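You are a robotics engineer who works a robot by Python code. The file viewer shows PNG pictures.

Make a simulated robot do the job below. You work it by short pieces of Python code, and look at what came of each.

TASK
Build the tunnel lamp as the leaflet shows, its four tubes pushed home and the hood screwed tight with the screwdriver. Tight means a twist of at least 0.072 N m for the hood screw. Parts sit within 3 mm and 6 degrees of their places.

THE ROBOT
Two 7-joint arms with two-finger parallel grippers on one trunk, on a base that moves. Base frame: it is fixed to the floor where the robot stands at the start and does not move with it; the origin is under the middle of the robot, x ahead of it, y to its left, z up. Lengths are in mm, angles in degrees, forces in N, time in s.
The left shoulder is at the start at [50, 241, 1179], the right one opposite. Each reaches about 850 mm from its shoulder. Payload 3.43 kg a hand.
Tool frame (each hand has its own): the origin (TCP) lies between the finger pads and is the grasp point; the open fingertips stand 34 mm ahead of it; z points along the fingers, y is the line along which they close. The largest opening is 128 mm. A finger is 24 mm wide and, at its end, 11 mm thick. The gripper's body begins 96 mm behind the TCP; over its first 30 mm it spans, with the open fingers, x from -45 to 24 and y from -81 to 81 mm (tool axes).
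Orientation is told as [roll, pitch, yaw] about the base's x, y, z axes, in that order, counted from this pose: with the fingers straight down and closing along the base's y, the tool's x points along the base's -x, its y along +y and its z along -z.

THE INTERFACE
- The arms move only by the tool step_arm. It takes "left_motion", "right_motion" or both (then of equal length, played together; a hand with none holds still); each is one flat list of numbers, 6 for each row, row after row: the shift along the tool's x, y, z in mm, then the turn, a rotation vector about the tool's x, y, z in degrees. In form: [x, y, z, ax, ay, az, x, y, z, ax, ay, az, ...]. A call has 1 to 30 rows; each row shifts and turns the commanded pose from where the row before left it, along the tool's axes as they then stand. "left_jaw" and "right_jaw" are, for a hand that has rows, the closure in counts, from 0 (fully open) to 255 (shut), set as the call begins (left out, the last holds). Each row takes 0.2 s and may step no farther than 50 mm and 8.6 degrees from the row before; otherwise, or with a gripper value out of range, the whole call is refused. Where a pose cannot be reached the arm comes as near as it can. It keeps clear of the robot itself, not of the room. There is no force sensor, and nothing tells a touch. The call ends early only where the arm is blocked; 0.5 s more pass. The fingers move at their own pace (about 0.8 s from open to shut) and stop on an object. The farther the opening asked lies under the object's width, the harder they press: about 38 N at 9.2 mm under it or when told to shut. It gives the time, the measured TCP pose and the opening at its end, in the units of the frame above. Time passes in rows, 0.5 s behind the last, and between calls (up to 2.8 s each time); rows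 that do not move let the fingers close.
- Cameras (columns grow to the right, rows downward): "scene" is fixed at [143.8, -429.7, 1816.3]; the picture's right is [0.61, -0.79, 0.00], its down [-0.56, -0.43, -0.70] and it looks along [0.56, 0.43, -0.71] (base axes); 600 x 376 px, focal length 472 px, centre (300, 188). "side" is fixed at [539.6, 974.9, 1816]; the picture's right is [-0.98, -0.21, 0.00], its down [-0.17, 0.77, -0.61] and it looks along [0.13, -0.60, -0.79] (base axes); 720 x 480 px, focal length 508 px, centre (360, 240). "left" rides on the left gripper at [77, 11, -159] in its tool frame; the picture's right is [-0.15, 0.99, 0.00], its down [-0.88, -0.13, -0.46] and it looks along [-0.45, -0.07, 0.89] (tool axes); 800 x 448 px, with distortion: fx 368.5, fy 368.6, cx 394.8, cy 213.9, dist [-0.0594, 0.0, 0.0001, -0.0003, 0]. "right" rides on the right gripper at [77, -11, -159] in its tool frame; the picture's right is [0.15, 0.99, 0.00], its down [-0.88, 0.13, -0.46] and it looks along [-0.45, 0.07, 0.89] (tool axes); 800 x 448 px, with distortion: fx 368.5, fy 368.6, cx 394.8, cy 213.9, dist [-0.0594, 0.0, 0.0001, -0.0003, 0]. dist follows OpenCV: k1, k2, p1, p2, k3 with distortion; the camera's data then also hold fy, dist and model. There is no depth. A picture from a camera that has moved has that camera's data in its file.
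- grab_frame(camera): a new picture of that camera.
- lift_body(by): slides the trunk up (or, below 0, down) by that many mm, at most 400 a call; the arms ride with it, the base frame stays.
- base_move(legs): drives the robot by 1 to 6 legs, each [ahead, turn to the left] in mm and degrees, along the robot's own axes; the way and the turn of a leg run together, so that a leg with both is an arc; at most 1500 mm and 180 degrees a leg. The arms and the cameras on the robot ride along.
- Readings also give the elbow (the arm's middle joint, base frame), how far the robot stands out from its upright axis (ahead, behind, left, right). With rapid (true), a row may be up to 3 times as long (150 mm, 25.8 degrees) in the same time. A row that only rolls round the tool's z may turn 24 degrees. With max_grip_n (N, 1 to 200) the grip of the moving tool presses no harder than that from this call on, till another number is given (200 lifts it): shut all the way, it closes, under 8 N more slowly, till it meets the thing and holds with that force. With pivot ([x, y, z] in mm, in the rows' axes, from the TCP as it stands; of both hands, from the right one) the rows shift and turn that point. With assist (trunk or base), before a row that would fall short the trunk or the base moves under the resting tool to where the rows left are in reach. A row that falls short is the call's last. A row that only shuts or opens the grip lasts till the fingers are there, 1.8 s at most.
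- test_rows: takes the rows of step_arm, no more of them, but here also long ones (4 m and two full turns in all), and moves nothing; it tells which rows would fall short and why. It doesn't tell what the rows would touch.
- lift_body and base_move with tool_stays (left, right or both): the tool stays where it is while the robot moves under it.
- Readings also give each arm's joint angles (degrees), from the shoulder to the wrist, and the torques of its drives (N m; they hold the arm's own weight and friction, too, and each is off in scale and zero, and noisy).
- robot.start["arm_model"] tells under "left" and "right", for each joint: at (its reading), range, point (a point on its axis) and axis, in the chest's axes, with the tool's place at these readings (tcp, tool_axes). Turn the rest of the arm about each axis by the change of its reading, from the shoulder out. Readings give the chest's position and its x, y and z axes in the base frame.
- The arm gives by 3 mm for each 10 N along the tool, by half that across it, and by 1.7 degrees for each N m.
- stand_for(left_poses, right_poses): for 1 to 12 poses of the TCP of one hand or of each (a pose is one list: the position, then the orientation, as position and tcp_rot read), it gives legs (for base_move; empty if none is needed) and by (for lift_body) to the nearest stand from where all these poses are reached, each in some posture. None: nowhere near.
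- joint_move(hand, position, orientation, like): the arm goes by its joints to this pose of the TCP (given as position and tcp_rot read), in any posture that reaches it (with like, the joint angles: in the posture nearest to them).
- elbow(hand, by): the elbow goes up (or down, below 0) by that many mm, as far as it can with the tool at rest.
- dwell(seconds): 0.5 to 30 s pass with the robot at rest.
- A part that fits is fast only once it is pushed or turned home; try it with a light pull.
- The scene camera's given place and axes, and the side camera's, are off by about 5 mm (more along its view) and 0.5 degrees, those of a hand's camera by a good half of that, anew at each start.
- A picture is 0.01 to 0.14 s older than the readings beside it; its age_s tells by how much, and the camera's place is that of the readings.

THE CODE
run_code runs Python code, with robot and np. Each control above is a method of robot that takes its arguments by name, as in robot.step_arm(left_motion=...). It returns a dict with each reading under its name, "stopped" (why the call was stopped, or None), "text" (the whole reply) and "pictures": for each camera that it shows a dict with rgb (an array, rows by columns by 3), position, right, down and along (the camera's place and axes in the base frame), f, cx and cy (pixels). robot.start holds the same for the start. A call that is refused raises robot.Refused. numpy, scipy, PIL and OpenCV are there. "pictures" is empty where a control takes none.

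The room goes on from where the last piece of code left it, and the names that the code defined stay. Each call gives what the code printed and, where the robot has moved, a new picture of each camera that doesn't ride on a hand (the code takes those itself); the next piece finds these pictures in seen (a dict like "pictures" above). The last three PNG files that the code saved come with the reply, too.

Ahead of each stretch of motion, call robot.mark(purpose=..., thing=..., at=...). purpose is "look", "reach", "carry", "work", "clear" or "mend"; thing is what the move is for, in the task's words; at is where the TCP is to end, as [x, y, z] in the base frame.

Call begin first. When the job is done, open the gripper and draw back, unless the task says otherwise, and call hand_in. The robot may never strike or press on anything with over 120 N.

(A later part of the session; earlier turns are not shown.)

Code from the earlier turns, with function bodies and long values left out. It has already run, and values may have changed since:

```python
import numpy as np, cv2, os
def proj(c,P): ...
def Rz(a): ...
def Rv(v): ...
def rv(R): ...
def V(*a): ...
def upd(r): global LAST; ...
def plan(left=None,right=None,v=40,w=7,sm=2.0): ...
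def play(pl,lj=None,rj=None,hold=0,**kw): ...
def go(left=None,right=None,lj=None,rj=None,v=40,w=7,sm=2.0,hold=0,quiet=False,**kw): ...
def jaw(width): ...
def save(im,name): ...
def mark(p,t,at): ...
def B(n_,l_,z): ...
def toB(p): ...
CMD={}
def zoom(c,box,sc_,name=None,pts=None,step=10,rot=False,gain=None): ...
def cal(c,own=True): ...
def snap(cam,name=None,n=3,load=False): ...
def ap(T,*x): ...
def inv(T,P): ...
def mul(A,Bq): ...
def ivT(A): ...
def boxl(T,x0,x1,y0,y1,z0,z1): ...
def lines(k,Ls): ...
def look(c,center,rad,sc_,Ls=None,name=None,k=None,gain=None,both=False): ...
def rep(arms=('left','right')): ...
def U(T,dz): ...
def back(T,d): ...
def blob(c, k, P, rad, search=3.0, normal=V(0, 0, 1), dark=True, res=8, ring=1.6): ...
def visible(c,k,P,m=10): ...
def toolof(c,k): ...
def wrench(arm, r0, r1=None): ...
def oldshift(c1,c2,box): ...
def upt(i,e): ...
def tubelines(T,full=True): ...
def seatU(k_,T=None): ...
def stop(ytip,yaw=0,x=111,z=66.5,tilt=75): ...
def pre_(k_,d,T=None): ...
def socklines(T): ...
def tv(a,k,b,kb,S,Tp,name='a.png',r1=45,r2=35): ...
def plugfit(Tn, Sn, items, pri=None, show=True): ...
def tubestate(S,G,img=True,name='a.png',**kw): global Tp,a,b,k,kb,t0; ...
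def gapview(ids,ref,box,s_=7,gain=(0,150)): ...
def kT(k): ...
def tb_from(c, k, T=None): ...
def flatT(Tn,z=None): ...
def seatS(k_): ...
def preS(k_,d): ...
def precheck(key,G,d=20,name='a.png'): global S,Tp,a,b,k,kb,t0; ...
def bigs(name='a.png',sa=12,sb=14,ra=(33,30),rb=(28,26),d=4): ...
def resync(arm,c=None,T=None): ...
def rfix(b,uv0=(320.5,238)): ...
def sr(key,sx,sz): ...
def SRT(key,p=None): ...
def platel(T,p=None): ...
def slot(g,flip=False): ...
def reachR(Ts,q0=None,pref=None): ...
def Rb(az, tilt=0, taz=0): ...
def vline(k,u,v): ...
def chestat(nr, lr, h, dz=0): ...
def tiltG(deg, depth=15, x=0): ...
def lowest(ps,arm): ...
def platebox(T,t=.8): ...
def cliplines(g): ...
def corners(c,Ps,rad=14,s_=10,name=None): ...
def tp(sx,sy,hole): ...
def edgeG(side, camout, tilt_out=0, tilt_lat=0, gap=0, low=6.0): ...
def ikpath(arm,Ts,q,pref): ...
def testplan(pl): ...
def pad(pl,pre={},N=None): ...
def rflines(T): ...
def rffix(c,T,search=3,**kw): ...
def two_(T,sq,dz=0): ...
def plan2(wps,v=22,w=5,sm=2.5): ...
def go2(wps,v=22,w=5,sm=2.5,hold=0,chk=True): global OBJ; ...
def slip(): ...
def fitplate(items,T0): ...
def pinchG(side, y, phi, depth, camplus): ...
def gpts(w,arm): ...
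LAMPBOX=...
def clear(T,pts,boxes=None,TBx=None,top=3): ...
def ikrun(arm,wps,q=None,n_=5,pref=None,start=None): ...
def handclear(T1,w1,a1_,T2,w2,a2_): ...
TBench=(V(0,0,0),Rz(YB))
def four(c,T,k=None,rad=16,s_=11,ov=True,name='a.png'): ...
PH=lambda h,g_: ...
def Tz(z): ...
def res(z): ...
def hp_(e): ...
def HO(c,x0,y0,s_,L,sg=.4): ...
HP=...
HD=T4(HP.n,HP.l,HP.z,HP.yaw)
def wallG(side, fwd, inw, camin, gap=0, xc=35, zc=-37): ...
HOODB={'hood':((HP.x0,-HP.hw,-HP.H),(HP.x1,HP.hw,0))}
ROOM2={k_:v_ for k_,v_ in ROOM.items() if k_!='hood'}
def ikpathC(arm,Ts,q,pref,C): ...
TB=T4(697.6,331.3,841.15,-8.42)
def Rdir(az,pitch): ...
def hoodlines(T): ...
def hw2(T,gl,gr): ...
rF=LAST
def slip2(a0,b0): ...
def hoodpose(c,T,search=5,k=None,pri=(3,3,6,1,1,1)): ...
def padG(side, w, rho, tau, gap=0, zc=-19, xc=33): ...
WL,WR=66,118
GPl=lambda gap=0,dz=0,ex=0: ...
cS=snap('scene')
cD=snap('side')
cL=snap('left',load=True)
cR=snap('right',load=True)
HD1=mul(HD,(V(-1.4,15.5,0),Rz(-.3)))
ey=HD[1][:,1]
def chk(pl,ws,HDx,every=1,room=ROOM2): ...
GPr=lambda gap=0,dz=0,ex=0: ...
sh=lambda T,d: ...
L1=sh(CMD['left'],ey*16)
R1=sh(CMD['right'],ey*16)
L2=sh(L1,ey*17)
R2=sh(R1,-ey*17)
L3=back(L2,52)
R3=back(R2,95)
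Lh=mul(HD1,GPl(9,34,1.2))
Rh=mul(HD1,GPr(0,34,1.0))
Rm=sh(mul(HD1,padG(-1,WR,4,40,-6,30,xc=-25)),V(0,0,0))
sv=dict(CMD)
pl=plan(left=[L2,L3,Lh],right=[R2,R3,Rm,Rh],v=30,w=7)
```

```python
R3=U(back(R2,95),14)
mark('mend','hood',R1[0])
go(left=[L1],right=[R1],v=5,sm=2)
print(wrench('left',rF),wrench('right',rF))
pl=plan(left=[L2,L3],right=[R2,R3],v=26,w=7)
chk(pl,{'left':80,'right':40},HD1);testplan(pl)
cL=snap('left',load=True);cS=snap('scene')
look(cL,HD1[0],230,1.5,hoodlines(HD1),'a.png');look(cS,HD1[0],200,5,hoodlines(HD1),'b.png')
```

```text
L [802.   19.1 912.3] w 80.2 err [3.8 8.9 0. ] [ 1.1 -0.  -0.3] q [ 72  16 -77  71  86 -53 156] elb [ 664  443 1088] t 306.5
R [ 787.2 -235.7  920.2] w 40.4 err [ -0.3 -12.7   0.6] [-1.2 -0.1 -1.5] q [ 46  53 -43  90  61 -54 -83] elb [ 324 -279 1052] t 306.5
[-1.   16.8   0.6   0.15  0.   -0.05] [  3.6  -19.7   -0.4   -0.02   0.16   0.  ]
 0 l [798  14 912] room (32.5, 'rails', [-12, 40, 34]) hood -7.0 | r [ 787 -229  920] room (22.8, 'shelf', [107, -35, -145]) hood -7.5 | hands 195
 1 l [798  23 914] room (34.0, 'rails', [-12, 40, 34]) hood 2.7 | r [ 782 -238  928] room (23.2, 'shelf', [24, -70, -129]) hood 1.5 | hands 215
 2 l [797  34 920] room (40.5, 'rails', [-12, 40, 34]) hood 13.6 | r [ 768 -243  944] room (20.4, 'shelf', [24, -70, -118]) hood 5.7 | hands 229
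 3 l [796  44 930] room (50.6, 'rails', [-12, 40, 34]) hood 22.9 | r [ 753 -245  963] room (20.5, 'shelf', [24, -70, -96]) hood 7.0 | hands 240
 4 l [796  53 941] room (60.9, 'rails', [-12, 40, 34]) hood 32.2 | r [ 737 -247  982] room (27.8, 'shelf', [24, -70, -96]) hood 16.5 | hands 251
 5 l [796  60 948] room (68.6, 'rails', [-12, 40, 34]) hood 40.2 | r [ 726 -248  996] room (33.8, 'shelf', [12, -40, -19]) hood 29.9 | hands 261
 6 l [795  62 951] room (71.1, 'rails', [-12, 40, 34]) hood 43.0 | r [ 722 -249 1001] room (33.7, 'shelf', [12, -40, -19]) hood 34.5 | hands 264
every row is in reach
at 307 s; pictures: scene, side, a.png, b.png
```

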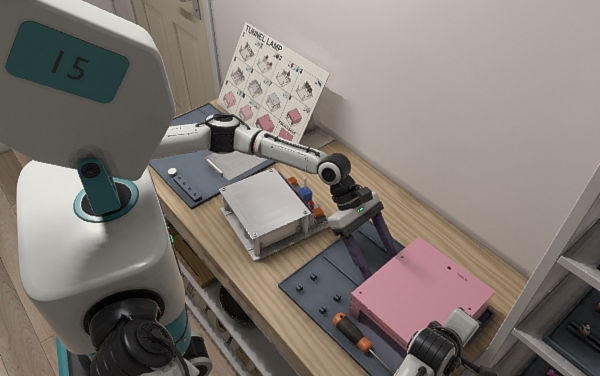

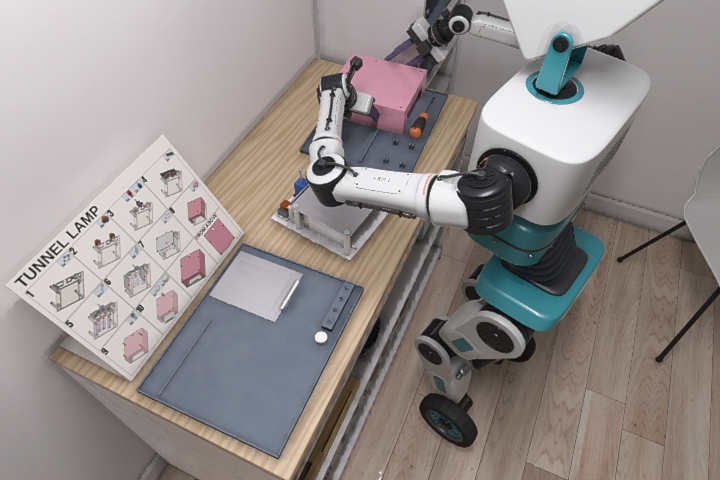

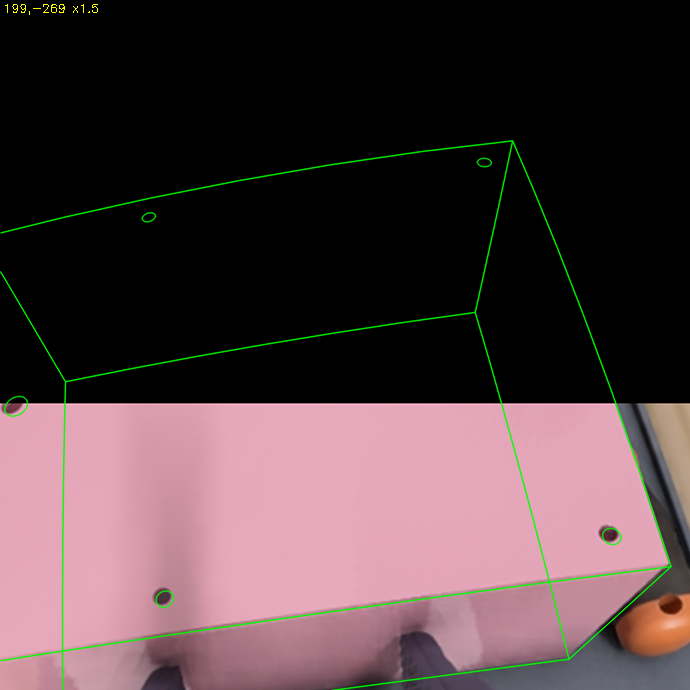

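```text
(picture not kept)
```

```python
Rm=mul(HD1,padG(-1,WR,4,40,-6,40,xc=-25))
Lh=mul(HD1,GPl(8,30,1.2));Rh=mul(HD1,GPr(0,30,1.0))
sv=dict(CMD);CMD['left']=L3;CMD['right']=R3
pl2=plan(left=[Lh],right=[Rm,Rh],v=30,w=7.5)
CMD.update(sv)
chk(pl2,{'left':WL,'right':WR},HD1,every=2)
mark('mend','hood',Rh[0])
play(pl);rep()
testplan(pl2)
```

```text
0 l [795  61 951] room (70.7, 'rails', [-12, 44, 34]) hood 41.7 | r [ 722 -247 1001] room (31.0, 'shelf', [12, -79, -57]) hood 8.1 | hands 265
 2 l [795  51 954] room (68.3, 'rails', [-12, 44, 34]) hood 31.0 | r [ 722 -235  999] room (26.6, 'shelf', [12, -79, -57]) hood 4.0 | hands 237
 4 l [794  40 958] room (66.5, 'rails', [-12, 44, 34]) hood 25.3 | r [ 723 -221  998] room (23.4, 'shelf', [12, -79, -48]) hood 5.7 | hands 205
 6 l [794  29 961] room (66.2, 'rails', [-12, 44, 34]) hood 21.7 | r [ 723 -207  996] room (23.5, 'shelf', [12, -79, -38]) hood 10.6 | hands 171
 8 l [793  18 965] room (67.4, 'rails', [-12, 44, 34]) hood 23.6 | r [ 724 -193  994] room (27.8, 'shelf', [12, -79, -19]) hood 18.0 | hands 131
10 l [792   7 968] room (70.3, 'rails', [-12, 44, 34]) hood 23.7 | r [ 724 -178  993] room (37.4, 'shelf', [12, -79, 0]) hood 27.3 | hands 94
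12 l [792  -4 972] room (75.0, 'rails', [-12, 44, 34]) hood 18.9 | r [ 728 -166  991] room (49.4, 'shelf', [-12, -79, -19]) hood 33.3 | hands 60
14 l [791 -14 975] room (78.0, 'rails', [12, 44, 34]) hood 13.8 | r [ 765 -170  983] room (27.1, 'shelf', [-12, -79, -96]) hood 16.3 | hands 27
16 l [791 -20 977] room (80.1, 'rails', [12, 44, 34]) hood 12.0 | r [ 789 -174  979] room (14.1, 'shelf', [4, -70, -140]) hood 7.8 | hands 22
L [796.5  61.5 952.4] w 80.2 err [ 1.  -0.4  1.5] [-0.1 -0.1 -0.3] q [ 74  25 -76  82  89 -55 158] elb [ 668  492 1103] t 308.4
R [ 721.6 -248.9 1001.9] w 40.4 err [-0.1 -0.3  1.2] [-0.  0.  0.] q [ 45  68 -36 104  74 -59 -82] elb [ 266 -308 1103] t 308.4
every row is in reach
at 308 s; pictures: scene, side
```

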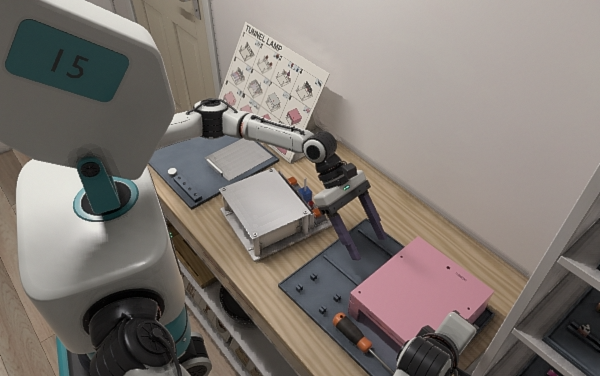

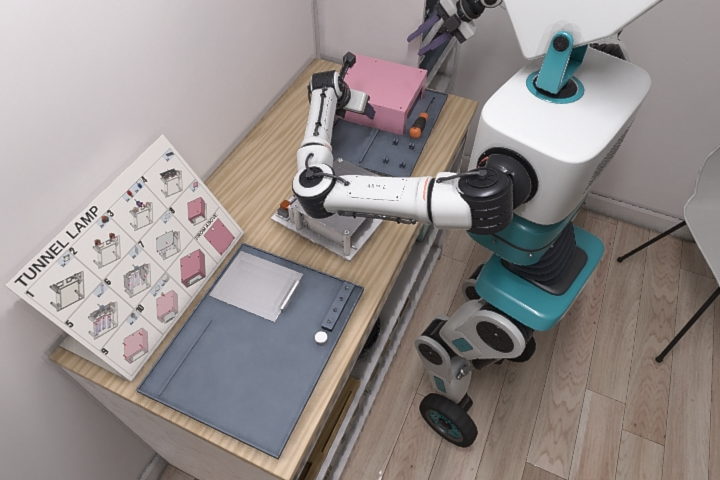

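```python
pl2=plan(left=[Lh],right=[U(Rm,10),Rh],v=30,w=7.5)
play(pl2,lj=jaw(WL),rj=jaw(WR));rep()
cL=snap('left');cR=snap('right')
a=lines(cal(cL),hoodlines(HD1));b=lines(cal(cR),hoodlines(HD1))
save(np.vstack([zoom(cL,(0,0,800,448),1.4,pts=a),zoom(cR,(0,0,800,448),1.4,pts=b)]),'h.png')
```

```text
L [790.3 -18.5 979. ] w 66.0 err [-0.5  1.4  1.9] [-0.1 -0.  -0.3] q [ 88   2 -86  65  79 -67  80] elb [ 663  366 1171] t 312.4
R [ 789.  -175.5  980. ] w 117.8 err [ 0.1 -1.8  1.2] [ 0.1  0.  -0.1] q [ 63  37 -38  72  71 -91   1] elb [ 422 -238 1076] t 312.4
at 312 s; pictures: scene, side, h.png
```

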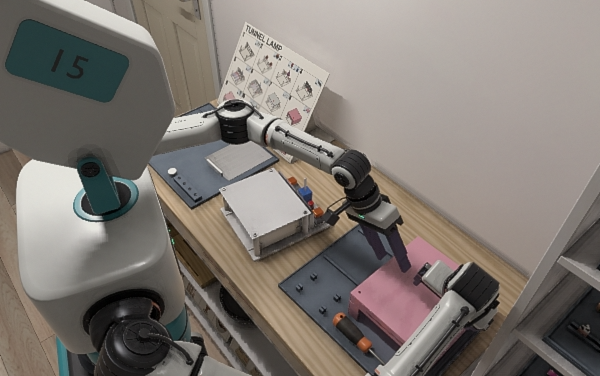

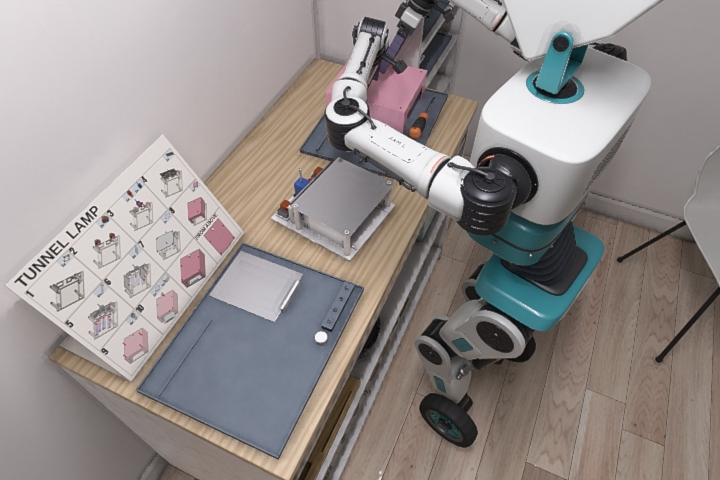

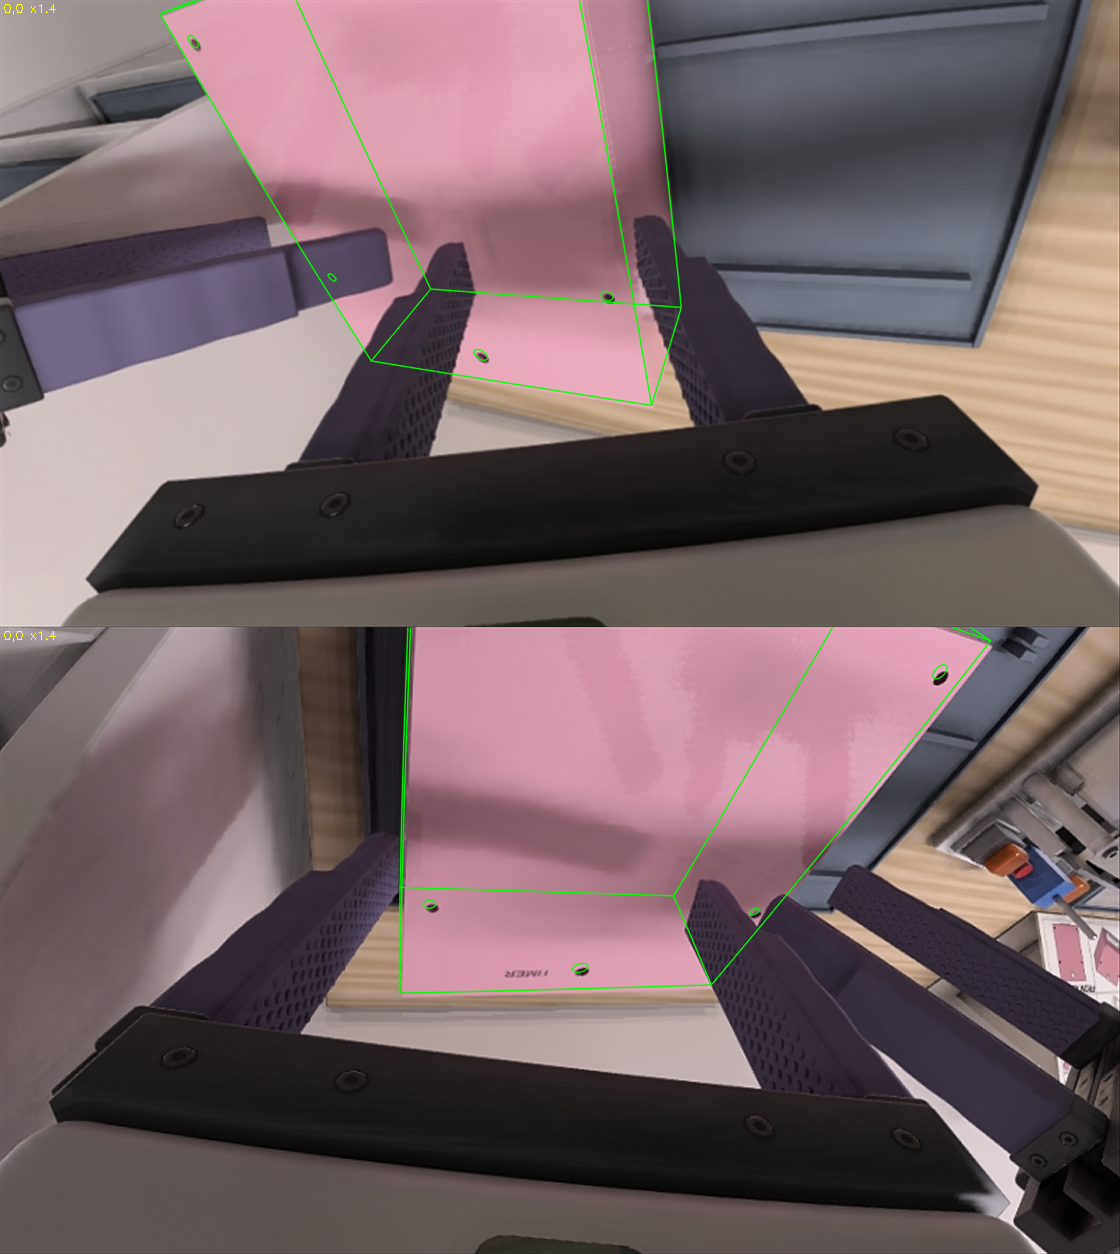

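```python
from scipy.optimize import least_squares
HOLES=[(V(h*72.25,g_*92.1,0),2.8) for h in(1,-1) for g_ in(1,-1)]+[(V(HP.tx,0,0),4.6)]
def dT(T,x): return (T[0]+T[1]@x[:3],T[1]@Rv(x[3:]))
def hoodobs(c,T,search=5,skip=(),thr=25):
    k=cal(c);ob=[]
    for i,(P,r_) in enumerate(HOLES):
        if i in skip: continue
        if visible(c,k,ap(T,P),8):
            uv,mx,_=blob(c,k,ap(T,P),r_,search)
            if mx>thr: ob.append((k,P,np.array(uv),i,mx))
    return ob
def hoodfit(obs,T,pri=(3,3,1.5,.3,.3,1),show=True):
    def res(x):
        Tn=dT(T,x);return np.r_[np.concatenate([(proj(k,ap(Tn,P))[0]-uv)/.3 for k,P,uv,_,_ in obs]),x/np.array(pri)]
    s=least_squares(res,np.zeros(6));Tn=dT(T,s.x)
    if show: print('dx',s.x.round(2),'res',[(i,int(m_),(proj(k,ap(Tn,P))[0]-uv).round(1).tolist()) for k,P,uv,i,m_ in obs])
    return Tn
def tipin(T,w,side,H):
    # outer pad's tip edge (two ends) and inner finger's lowest corner in the hood's frame
    o=[inv(H,ap(T,V(x,side*w/2,34))).round(1).tolist() for x in(-12,12)];i_=min((inv(H,ap(T,V(x,-side*(w/2),34))) for x in(-12,12)),key=lambda p:p[2]).round(1).tolist()
    return o,i_
oL=hoodobs(cL,HD1,skip=(1,));oR=hoodobs(cR,HD1)
HLf=hoodfit(oL,HD1);HRf=hoodfit(oR,HD1)
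print('L cmd',tipin(CMD['left'],WL,1,HD1),'\n  seen',tipin(toolof(cL,cal(cL)),WL,1,HLf))
print('R cmd',tipin(CMD['right'],WR,-1,HD1),'\n  seen',tipin(toolof(cR,cal(cR)),WR,-1,HRf))
for a_,c_ in(('left',cL),('right',cR)):
    T=toolof(c_,cal(c_));print(toB(T[0]-CMD[a_][0]).round(1),toB(rv(T[1]@CMD[a_][1].T)).round(2))
```

```text
dx [ 1.4   0.86  0.42  0.08 -0.21  0.22] res [(0, 75, [0.1, 0.0]), (3, 73, [-0.0, 0.0]), (4, 96, [-0.1, -0.1])]
dx [ 1.77  1.66  1.09  0.04 -0.23 -0.16] res [(1, 80, [-0.1, 0.0]), (2, 124, [0.0, 0.0]), (4, 108, [0.0, -0.1])]
L cmd ([[44.7, 113.0, 14.0], [21.3, 113.0, 9.0]], [15.6, 52.8, 35.5]) 
  seen ([[44.2, 113.0, 14.7], [20.7, 113.2, 9.7]], [14.7, 53.1, 36.5])
R cmd ([[44.0, -105.0, 17.2], [22.0, -105.0, 7.8]], [10.0, 9.0, 35.9]) 
  seen ([[42.6, -107.4, 17.2], [20.5, -107.3, 7.9]], [8.6, 6.6, 36.1])
[0.2 1.3 1.4] [-0.14 -0.02 -0.22]
[ 0.1 -0.8  1.3] [ 0.08 -0.06 -0.16]
at 312 s; pictures: none, as the robot has not moved
```

```python
HD1=dT(HD1,V(1.5,1.2,0,0,0,0))
hs=lambda a_,d,T=None:sh(T or CMD[a_],HD1[1]@V(*d))
mark('reach','hood',hs('right',(0,0,-30))[0])
go(left=[hs('left',(0,-4,-30.7))],right=[hs('right',(1.3,-.7,-30))],v=12,sm=2)
rF=LAST
cL=snap('left');cR=snap('right')
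HLf=hoodfit(hoodobs(cL,HD1,skip=(1,)),HD1);HRf=hoodfit(hoodobs(cR,HD1),HD1)
print('L seen',tipin(toolof(cL,cal(cL)),WL,1,HLf));print('R seen',tipin(toolof(cR,cal(cR)),WR,-1,HRf))
save(np.vstack([cL['rgb'],cR['rgb']]),'h.png')
```

```text
L [791.3 -22.6 946.7] w 66.0 err [0.3 1.2 0.3] [-0.2  0.1 -0.3] q [ 86   1 -88  64  79 -64  80] elb [ 664  358 1159] t 313.8
R [ 790.7 -174.2  948.2] w 117.8 err [ 0.6  0.2 -0.6] [-0.1 -0.1 -0.3] q [ 60  36 -38  72  70 -87  -1] elb [ 418 -240 1064] t 313.8
dx [-0.75 -0.6   0.06 -0.    0.   -0.1 ] res [(0, 70, [0.0, 0.0]), (3, 65, [0.0, 0.0])]
dx [-0.01  0.9   0.65 -0.03 -0.15 -0.28] res [(1, 84, [-0.1, 0.0]), (2, 104, [-0.0, 0.0]), (4, 102, [0.1, -0.1])]
L seen ([[44.4, 109.0, -16.2], [21.0, 109.0, -21.1]], [15.2, 48.9, 5.5])
R seen ([[44.4, -107.7, -13.5], [22.3, -107.7, -22.9]], [10.4, 6.3, 5.3])
at 314 s; pictures: scene, side, h.png
```

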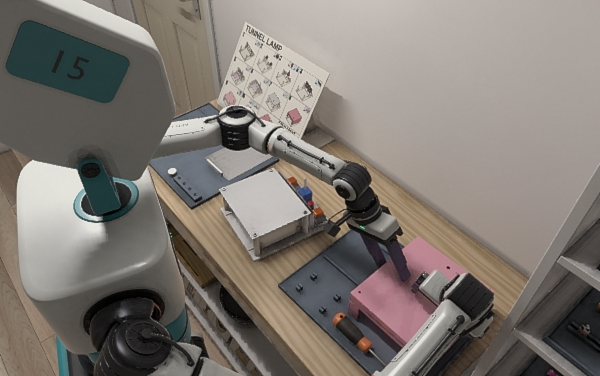

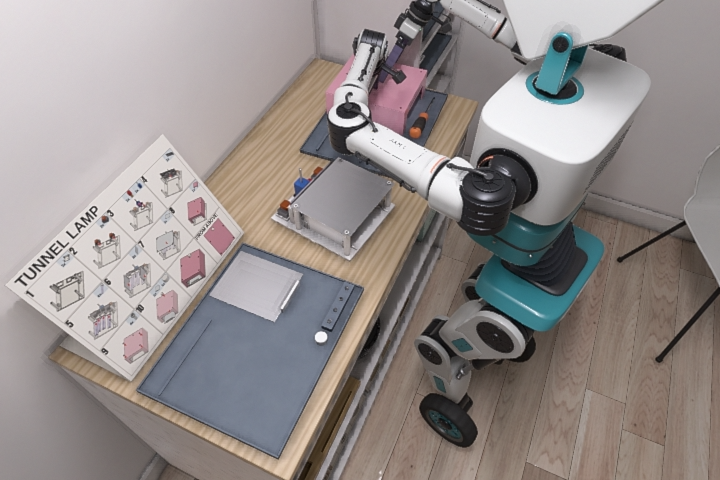

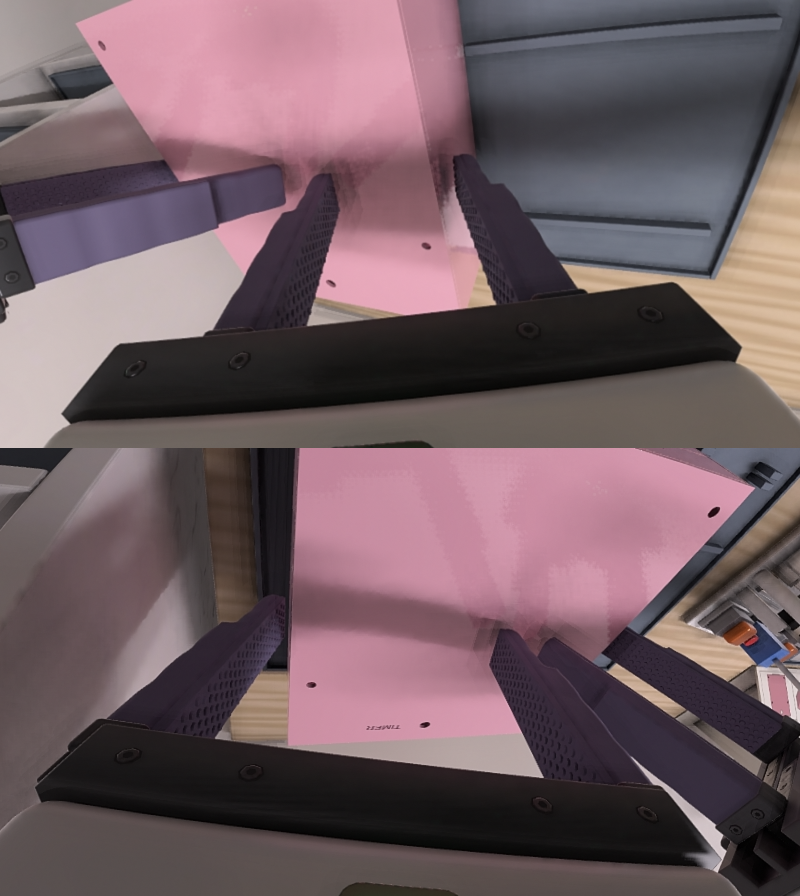

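```python
go(left=[hs('left',(0,-15,0))],right=[hs('right',(0,14.5,0))],v=5,sm=2)
print(wrench('left',rF),wrench('right',rF))
rS=LAST
cL=snap('left',load=True);cR=snap('right',load=True);cS=snap('scene')
cL0,cR0,cS0=cL,cR,cS
HLf=hoodfit(hoodobs(cL,HD1,skip=(1,)),HD1);HRf=hoodfit(hoodobs(cR,HD1),HD1)
print('L seen',tipin(toolof(cL,cal(cL)),LAST['left_grip_width'],1,HLf));print('R seen',tipin(toolof(cR,cal(cR)),LAST['right_grip_width'],-1,HRf))
save(np.vstack([cL['rgb'],cR['rgb']]),'h.png')
```

```text
L [793.  -30.  946.8] w 68.4 err [1.2 8.8 0.4] [1.8 0.3 0. ] q [ 87  -2 -88  59  79 -66  78] elb [ 657  345 1162] t 315.2
R [ 788.4 -170.1  947.2] w 120.0 err [ -1.1 -10.2  -1.6] [-1.6 -0.2 -1.5] q [ 60  37 -40  74  69 -87   3] elb [ 415 -239 1066] t 315.2
[-4.3  19.4   2.8  -0.03 -0.27  0.04] [  2.5  -16.8   -1.3   -0.26   0.09  -0.01]
dx [-1.4   0.15  0.12  0.17 -0.19 -0.91] res [(0, 76, [0.1, 0.0]), (3, 75, [-0.0, 0.1]), (4, 90, [-0.1, -0.1])]
dx [-0.75  1.17  0.03  0.06 -0.19 -1.34] res [(1, 88, [-0.1, 0.1]), (2, 116, [-0.0, 0.0]), (4, 109, [0.2, -0.1])]
L seen ([[44.8, 105.1, -16.9], [21.3, 104.8, -21.7]], [16.7, 41.6, 4.0])
R seen ([[44.6, -105.0, -12.7], [22.5, -105.2, -22.1]], [10.7, 11.4, 3.3])
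at 315 s; pictures: scene, side, h.png
```

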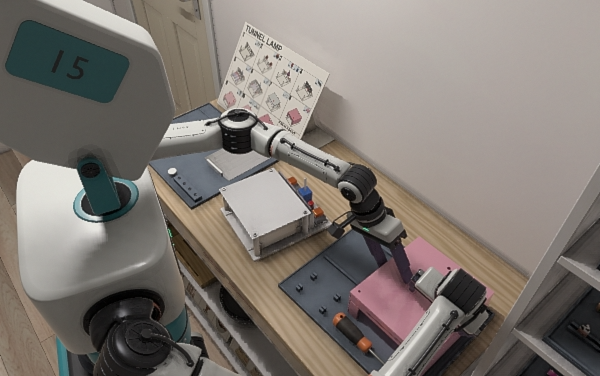

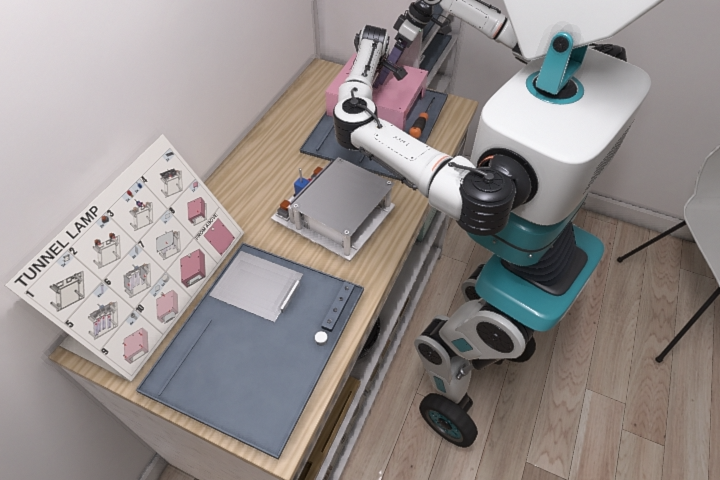

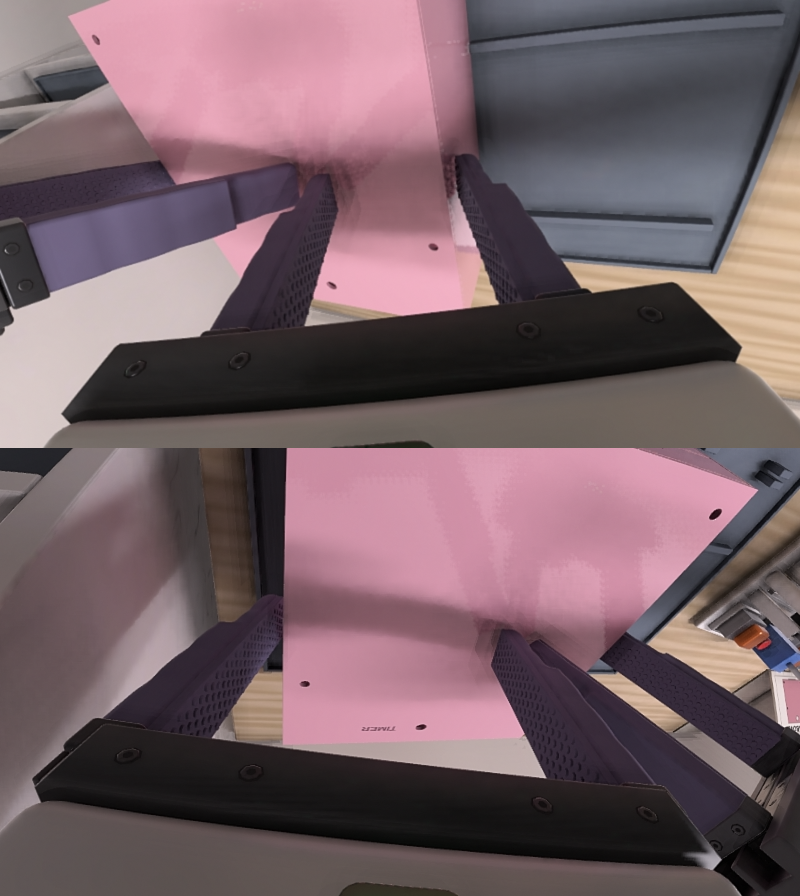

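```python
OBJ=dT(HD1,V(-1.1,.6,0,0,0,-1.1));HG={a_:mul(ivT(OBJ),CMD[a_]) for a_ in('left','right')}
HS=mul(TB,(V(-.3,0,84.4),np.eye(3)))
mark('carry','hood',mul(HS,HG['right'])[0])
go2([U(OBJ,13)],v=5,sm=2)
print(wrench('left',rF),wrench('right',rF))
def hoodcheck(name='h.png',T=None):
    global cL,cR,HLf,HRf
    T=T or OBJ;cL=snap('left',load=True);cR=snap('right',load=True)
    HLf=hoodfit(hoodobs(cL,T,skip=(1,)),T,pri=(3,3,5,1,1,1));HRf=hoodfit(hoodobs(cR,T),T,pri=(3,3,5,1,1,1))
    print('L seen',tipin(toolof(cL,cal(cL)),LAST['left_grip_width'],1,HLf));print('R seen',tipin(toolof(cR,cal(cR)),LAST['right_grip_width'],-1,HRf))
    print('px L',[oldshift(cL0,cL,b_) for b_ in[(85,28,110,52),(421,235,446,260)]],'R',[oldshift(cR0,cR,b_) for b_ in[(703,53,728,78),(292,224,317,249),(408,267,433,292)]])
    if name: save(np.vstack([cL['rgb'],cR['rgb']]),name)
hoodcheck()
```

```text
L [794.7 -29.  956.6] w 68.3 err [ 3.   9.8 -2.8] [1.9 0.3 0.2] q [ 88  -2 -88  59  80 -67  78] elb [ 656  345 1166] t 316.7
R [ 789.  -169.9  961.2] w 119.8 err [ -0.5 -10.   -0.6] [-1.6 -0.1 -1.4] q [ 62  37 -40  74  69 -88   3] elb [ 421 -239 1072] t 316.7
[-2.7  17.6  -2.4  -0.13 -0.3   0.05] [  0.9  -15.9   -2.1   -0.32  -0.21  -0.17]
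dx [ 0.52  0.24 -1.02 -0.24  0.19  0.41] res [(0, 80, [-0.0, 0.0]), (3, 80, [0.0, -0.0])]
dx [ 0.51  0.75 -1.1  -0.73 -0.21 -0.25] res [(1, 84, [-0.1, -0.0]), (2, 115, [-0.0, 0.0]), (4, 106, [0.1, -0.0])]
L seen ([[45.5, 104.7, -17.6], [22.0, 104.6, -22.6]], [17.2, 41.2, 2.4])
R seen ([[44.8, -105.0, -12.8], [22.7, -105.2, -22.1]], [10.7, 11.0, 4.8])
px L [(array([-4.85,  1.54], dtype=float32), 0.97), (array([0.45, 0.15], dtype=float32), 0.98)] R [(array([-3.19, -2.84], dtype=float32), 0.98), (array([ 0.28, -0.1 ], dtype=float32), 0.99), (array([-0.41, -1.48], dtype=float32), 0.94)]
at 317 s; pictures: scene, side, h.png
```

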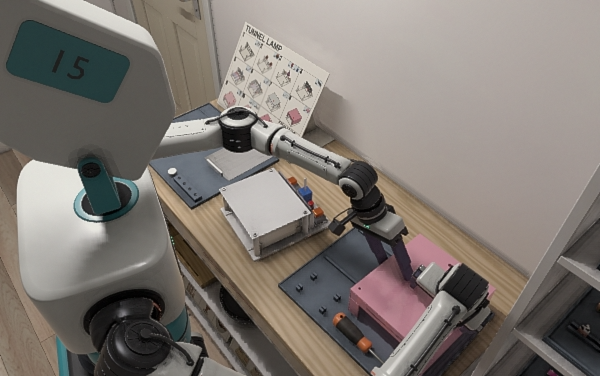

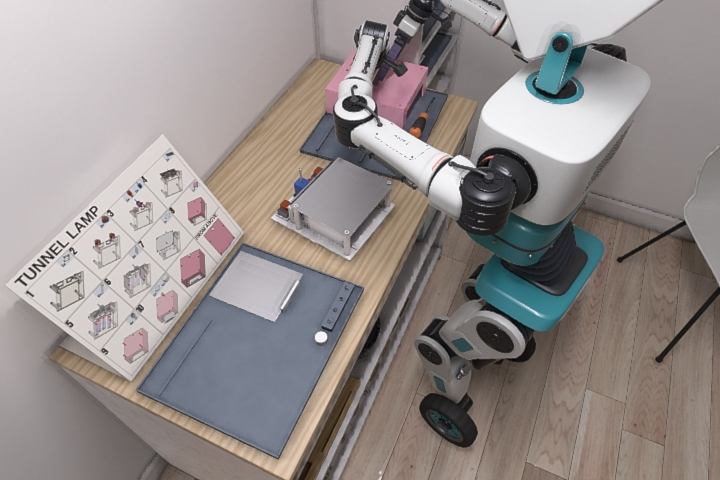

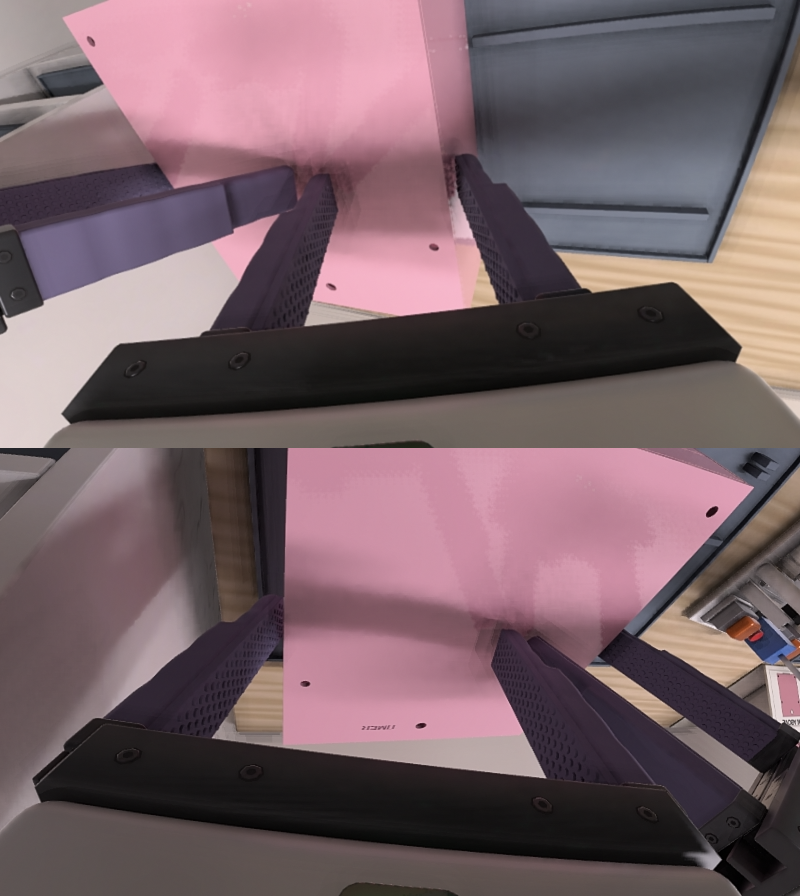

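```python
Tm=(OBJ[0]+B(-40,190,97),Rz(-4.5)@OBJ[1])
wps=[sh(U(OBJ,22),B(0,10,0)),Tm]
pl_,Ts=plan2(wps,v=17,sm=3)
print(len(Ts))
for i in range(0,len(Ts),3):
    print(i,toB(Ts[i][0]).round(),clear(pl_['right'][i],gpts(120,'right'),ROOM2,TBench,1))
go2(wps,v=17,sm=3)
print(wrench('left',rF),wrench('right',rF));hoodcheck()
```

```text
17
0 [ 772. -115.  937.] [(29.0, 'shelf', [4, -70, -140])]
3 [769. -91. 963.] [(52.7, 'shelf', [4, -70, -140])]
6 [759. -48. 981.] [(96.5, 'shelf', [-6, -70, -140])]
9 [750.  -5. 999.] [(131.0, 'tray', [12, -71, 34])]
12 [ 740.   38. 1017.] [(149.0, 'tray', [12, -71, 34])]
15 [ 733.   72. 1031.] [(161.1, 'driver', [12, -71, 34])]
L [ 759.5  158.3 1052.9] w 68.5 err [ 1.8  8.9 -3.5] [1.9 0.1 0.8] q [ 95  34 -80 102  88 -78  80] elb [ 665  540 1205] t 320.5
R [ 747.2   18.2 1056.3] w 119.9 err [  1.2 -10.7  -2.5] [-1.8  0.5 -1.4] q [  69   24  -44   99   65 -103   42] elb [ 476 -190 1089] t 320.5
[-3.5  19.3  -2.2   0.01 -0.82  0.2 ] [ -6.1  -19.1   -2.2   -0.03  -0.96  -0.12]
dx [ 1.5  -0.91 -1.62 -0.57  0.45  0.98] res [(0, 60, [0.0, 0.0]), (3, 84, [0.0, -0.0])]
dx [ 1.7   0.44 -1.52 -0.7   0.6   0.18] res [(1, 108, [-0.0, -0.0]), (2, 144, [0.0, -0.0]), (4, 122, [0.0, 0.0])]
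L seen ([[44.8, 105.1, -16.6], [21.4, 104.9, -21.7]], [16.4, 41.2, 3.0])
R seen ([[45.2, -105.1, -13.0], [23.1, -105.1, -22.4]], [11.8, 11.3, 3.9])
px L [(array([-5.46,  3.33], dtype=float32), 0.96), (array([ 1.06, -0.49], dtype=float32), 0.87)] R [(array([ 1.  , -3.79], dtype=float32), 0.98), (array([ 0.6 , -0.52], dtype=float32), 0.93), (array([ 0.98, -2.1 ], dtype=float32), 0.99)]
at 320 s; pictures: scene, side, h.png
```

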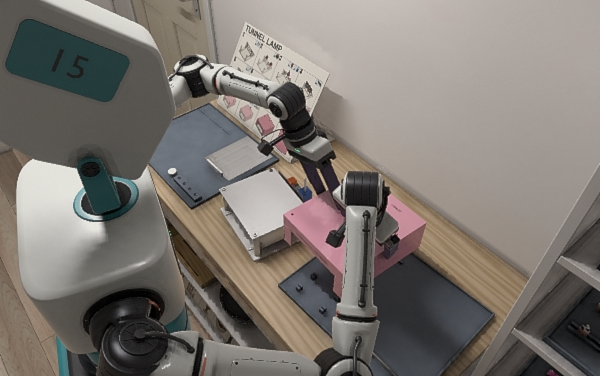

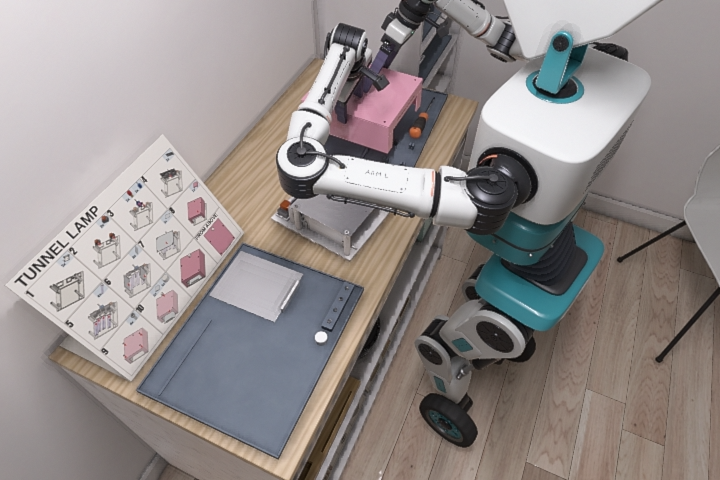

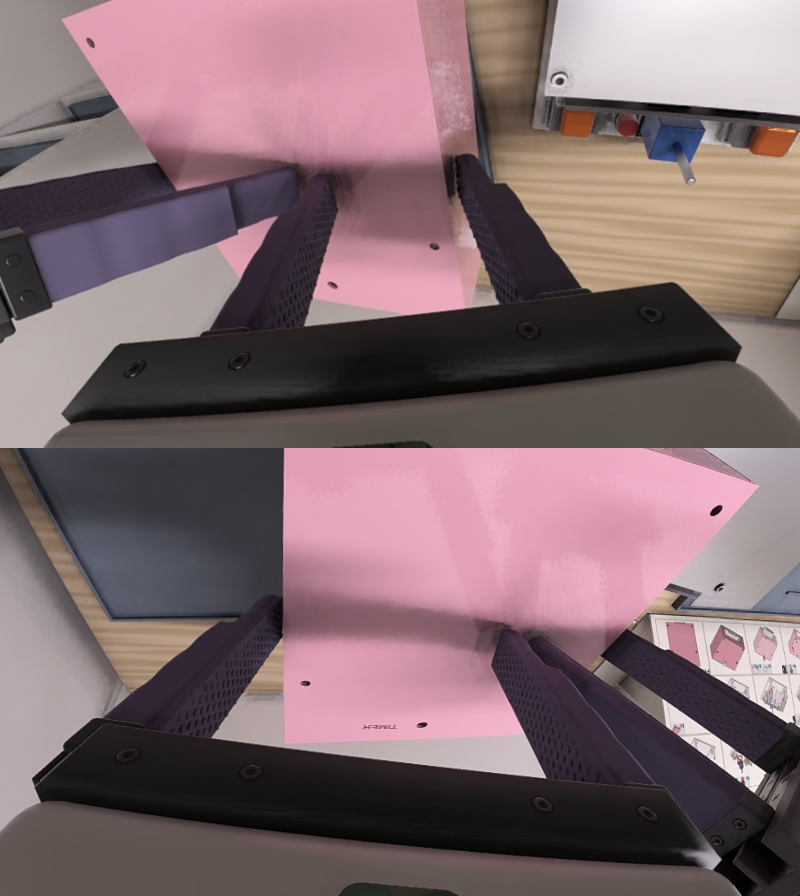

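```python
Hh=U(dT(HS,V(-2.5,0,0,0,0,0)),106)
ok=go2([Hh],v=17,sm=3)
print(wrench('left',rF),wrench('right',rF));hoodcheck()
cS=snap('scene');cD=snap('side')
plate=boxl(TB,-87.3,151.2,-103.9,103.9,-3,0)[:12]
look(cS,ap(TB,V(20,0,90)),150,4,hoodlines(OBJ)+plate,'a.png');look(cD,ap(TB,V(20,0,90)),150,6,hoodlines(OBJ)+plate,'b.png')
```

```text
L [ 731.   413.2 1055.1] w 68.8 err [ 3.3  9.1 -0.8] [ 2.1 -0.2  1. ] q [ 90  80 -73 119 105 -81  46] elb [ 513  730 1183] t 324.8
R [ 705.5  275.7 1053.5] w 120.5 err [ 1.4 -9.6 -4.8] [-2.4  1.  -1.2] q [  80   -9  -65   91   58 -102   78] elb [ 546  -26 1136] t 324.8
[-1.8  18.9   4.    1.1  -0.86  0.47] [ -8.3  -26.3   -3.5    0.84  -0.78   0.39]
dx [ 3.44 -0.01 -2.   -0.57  0.45  1.34] res [(0, 67, [-0.0, 0.0]), (3, 89, [-0.0, -0.0])]
dx [ 1.35  0.34 -2.01 -0.21  0.96  0.8 ] res [(1, 125, [0.1, -0.0]), (2, 155, [0.0, -0.0]), (4, 126, [-0.1, 0.1])]
L seen ([[43.2, 105.5, -14.5], [19.7, 105.4, -19.6]], [14.6, 41.4, 5.0])
R seen ([[46.1, -105.3, -13.6], [24.0, -105.3, -23.0]], [13.7, 12.3, 1.0])
px L [(array([-2.17,  5.7 ], dtype=float32), 0.96), (array([ 1.88, -0.91], dtype=float32), 0.95)] R [(array([36.06, -1.5 ], dtype=float32), 0.62), (array([ 0.46, -0.44], dtype=float32), 0.92), (array([ 2.76, -0.49], dtype=float32), 0.93)]
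at 325 s; pictures: scene, side, h.png, a.png, b.png
```

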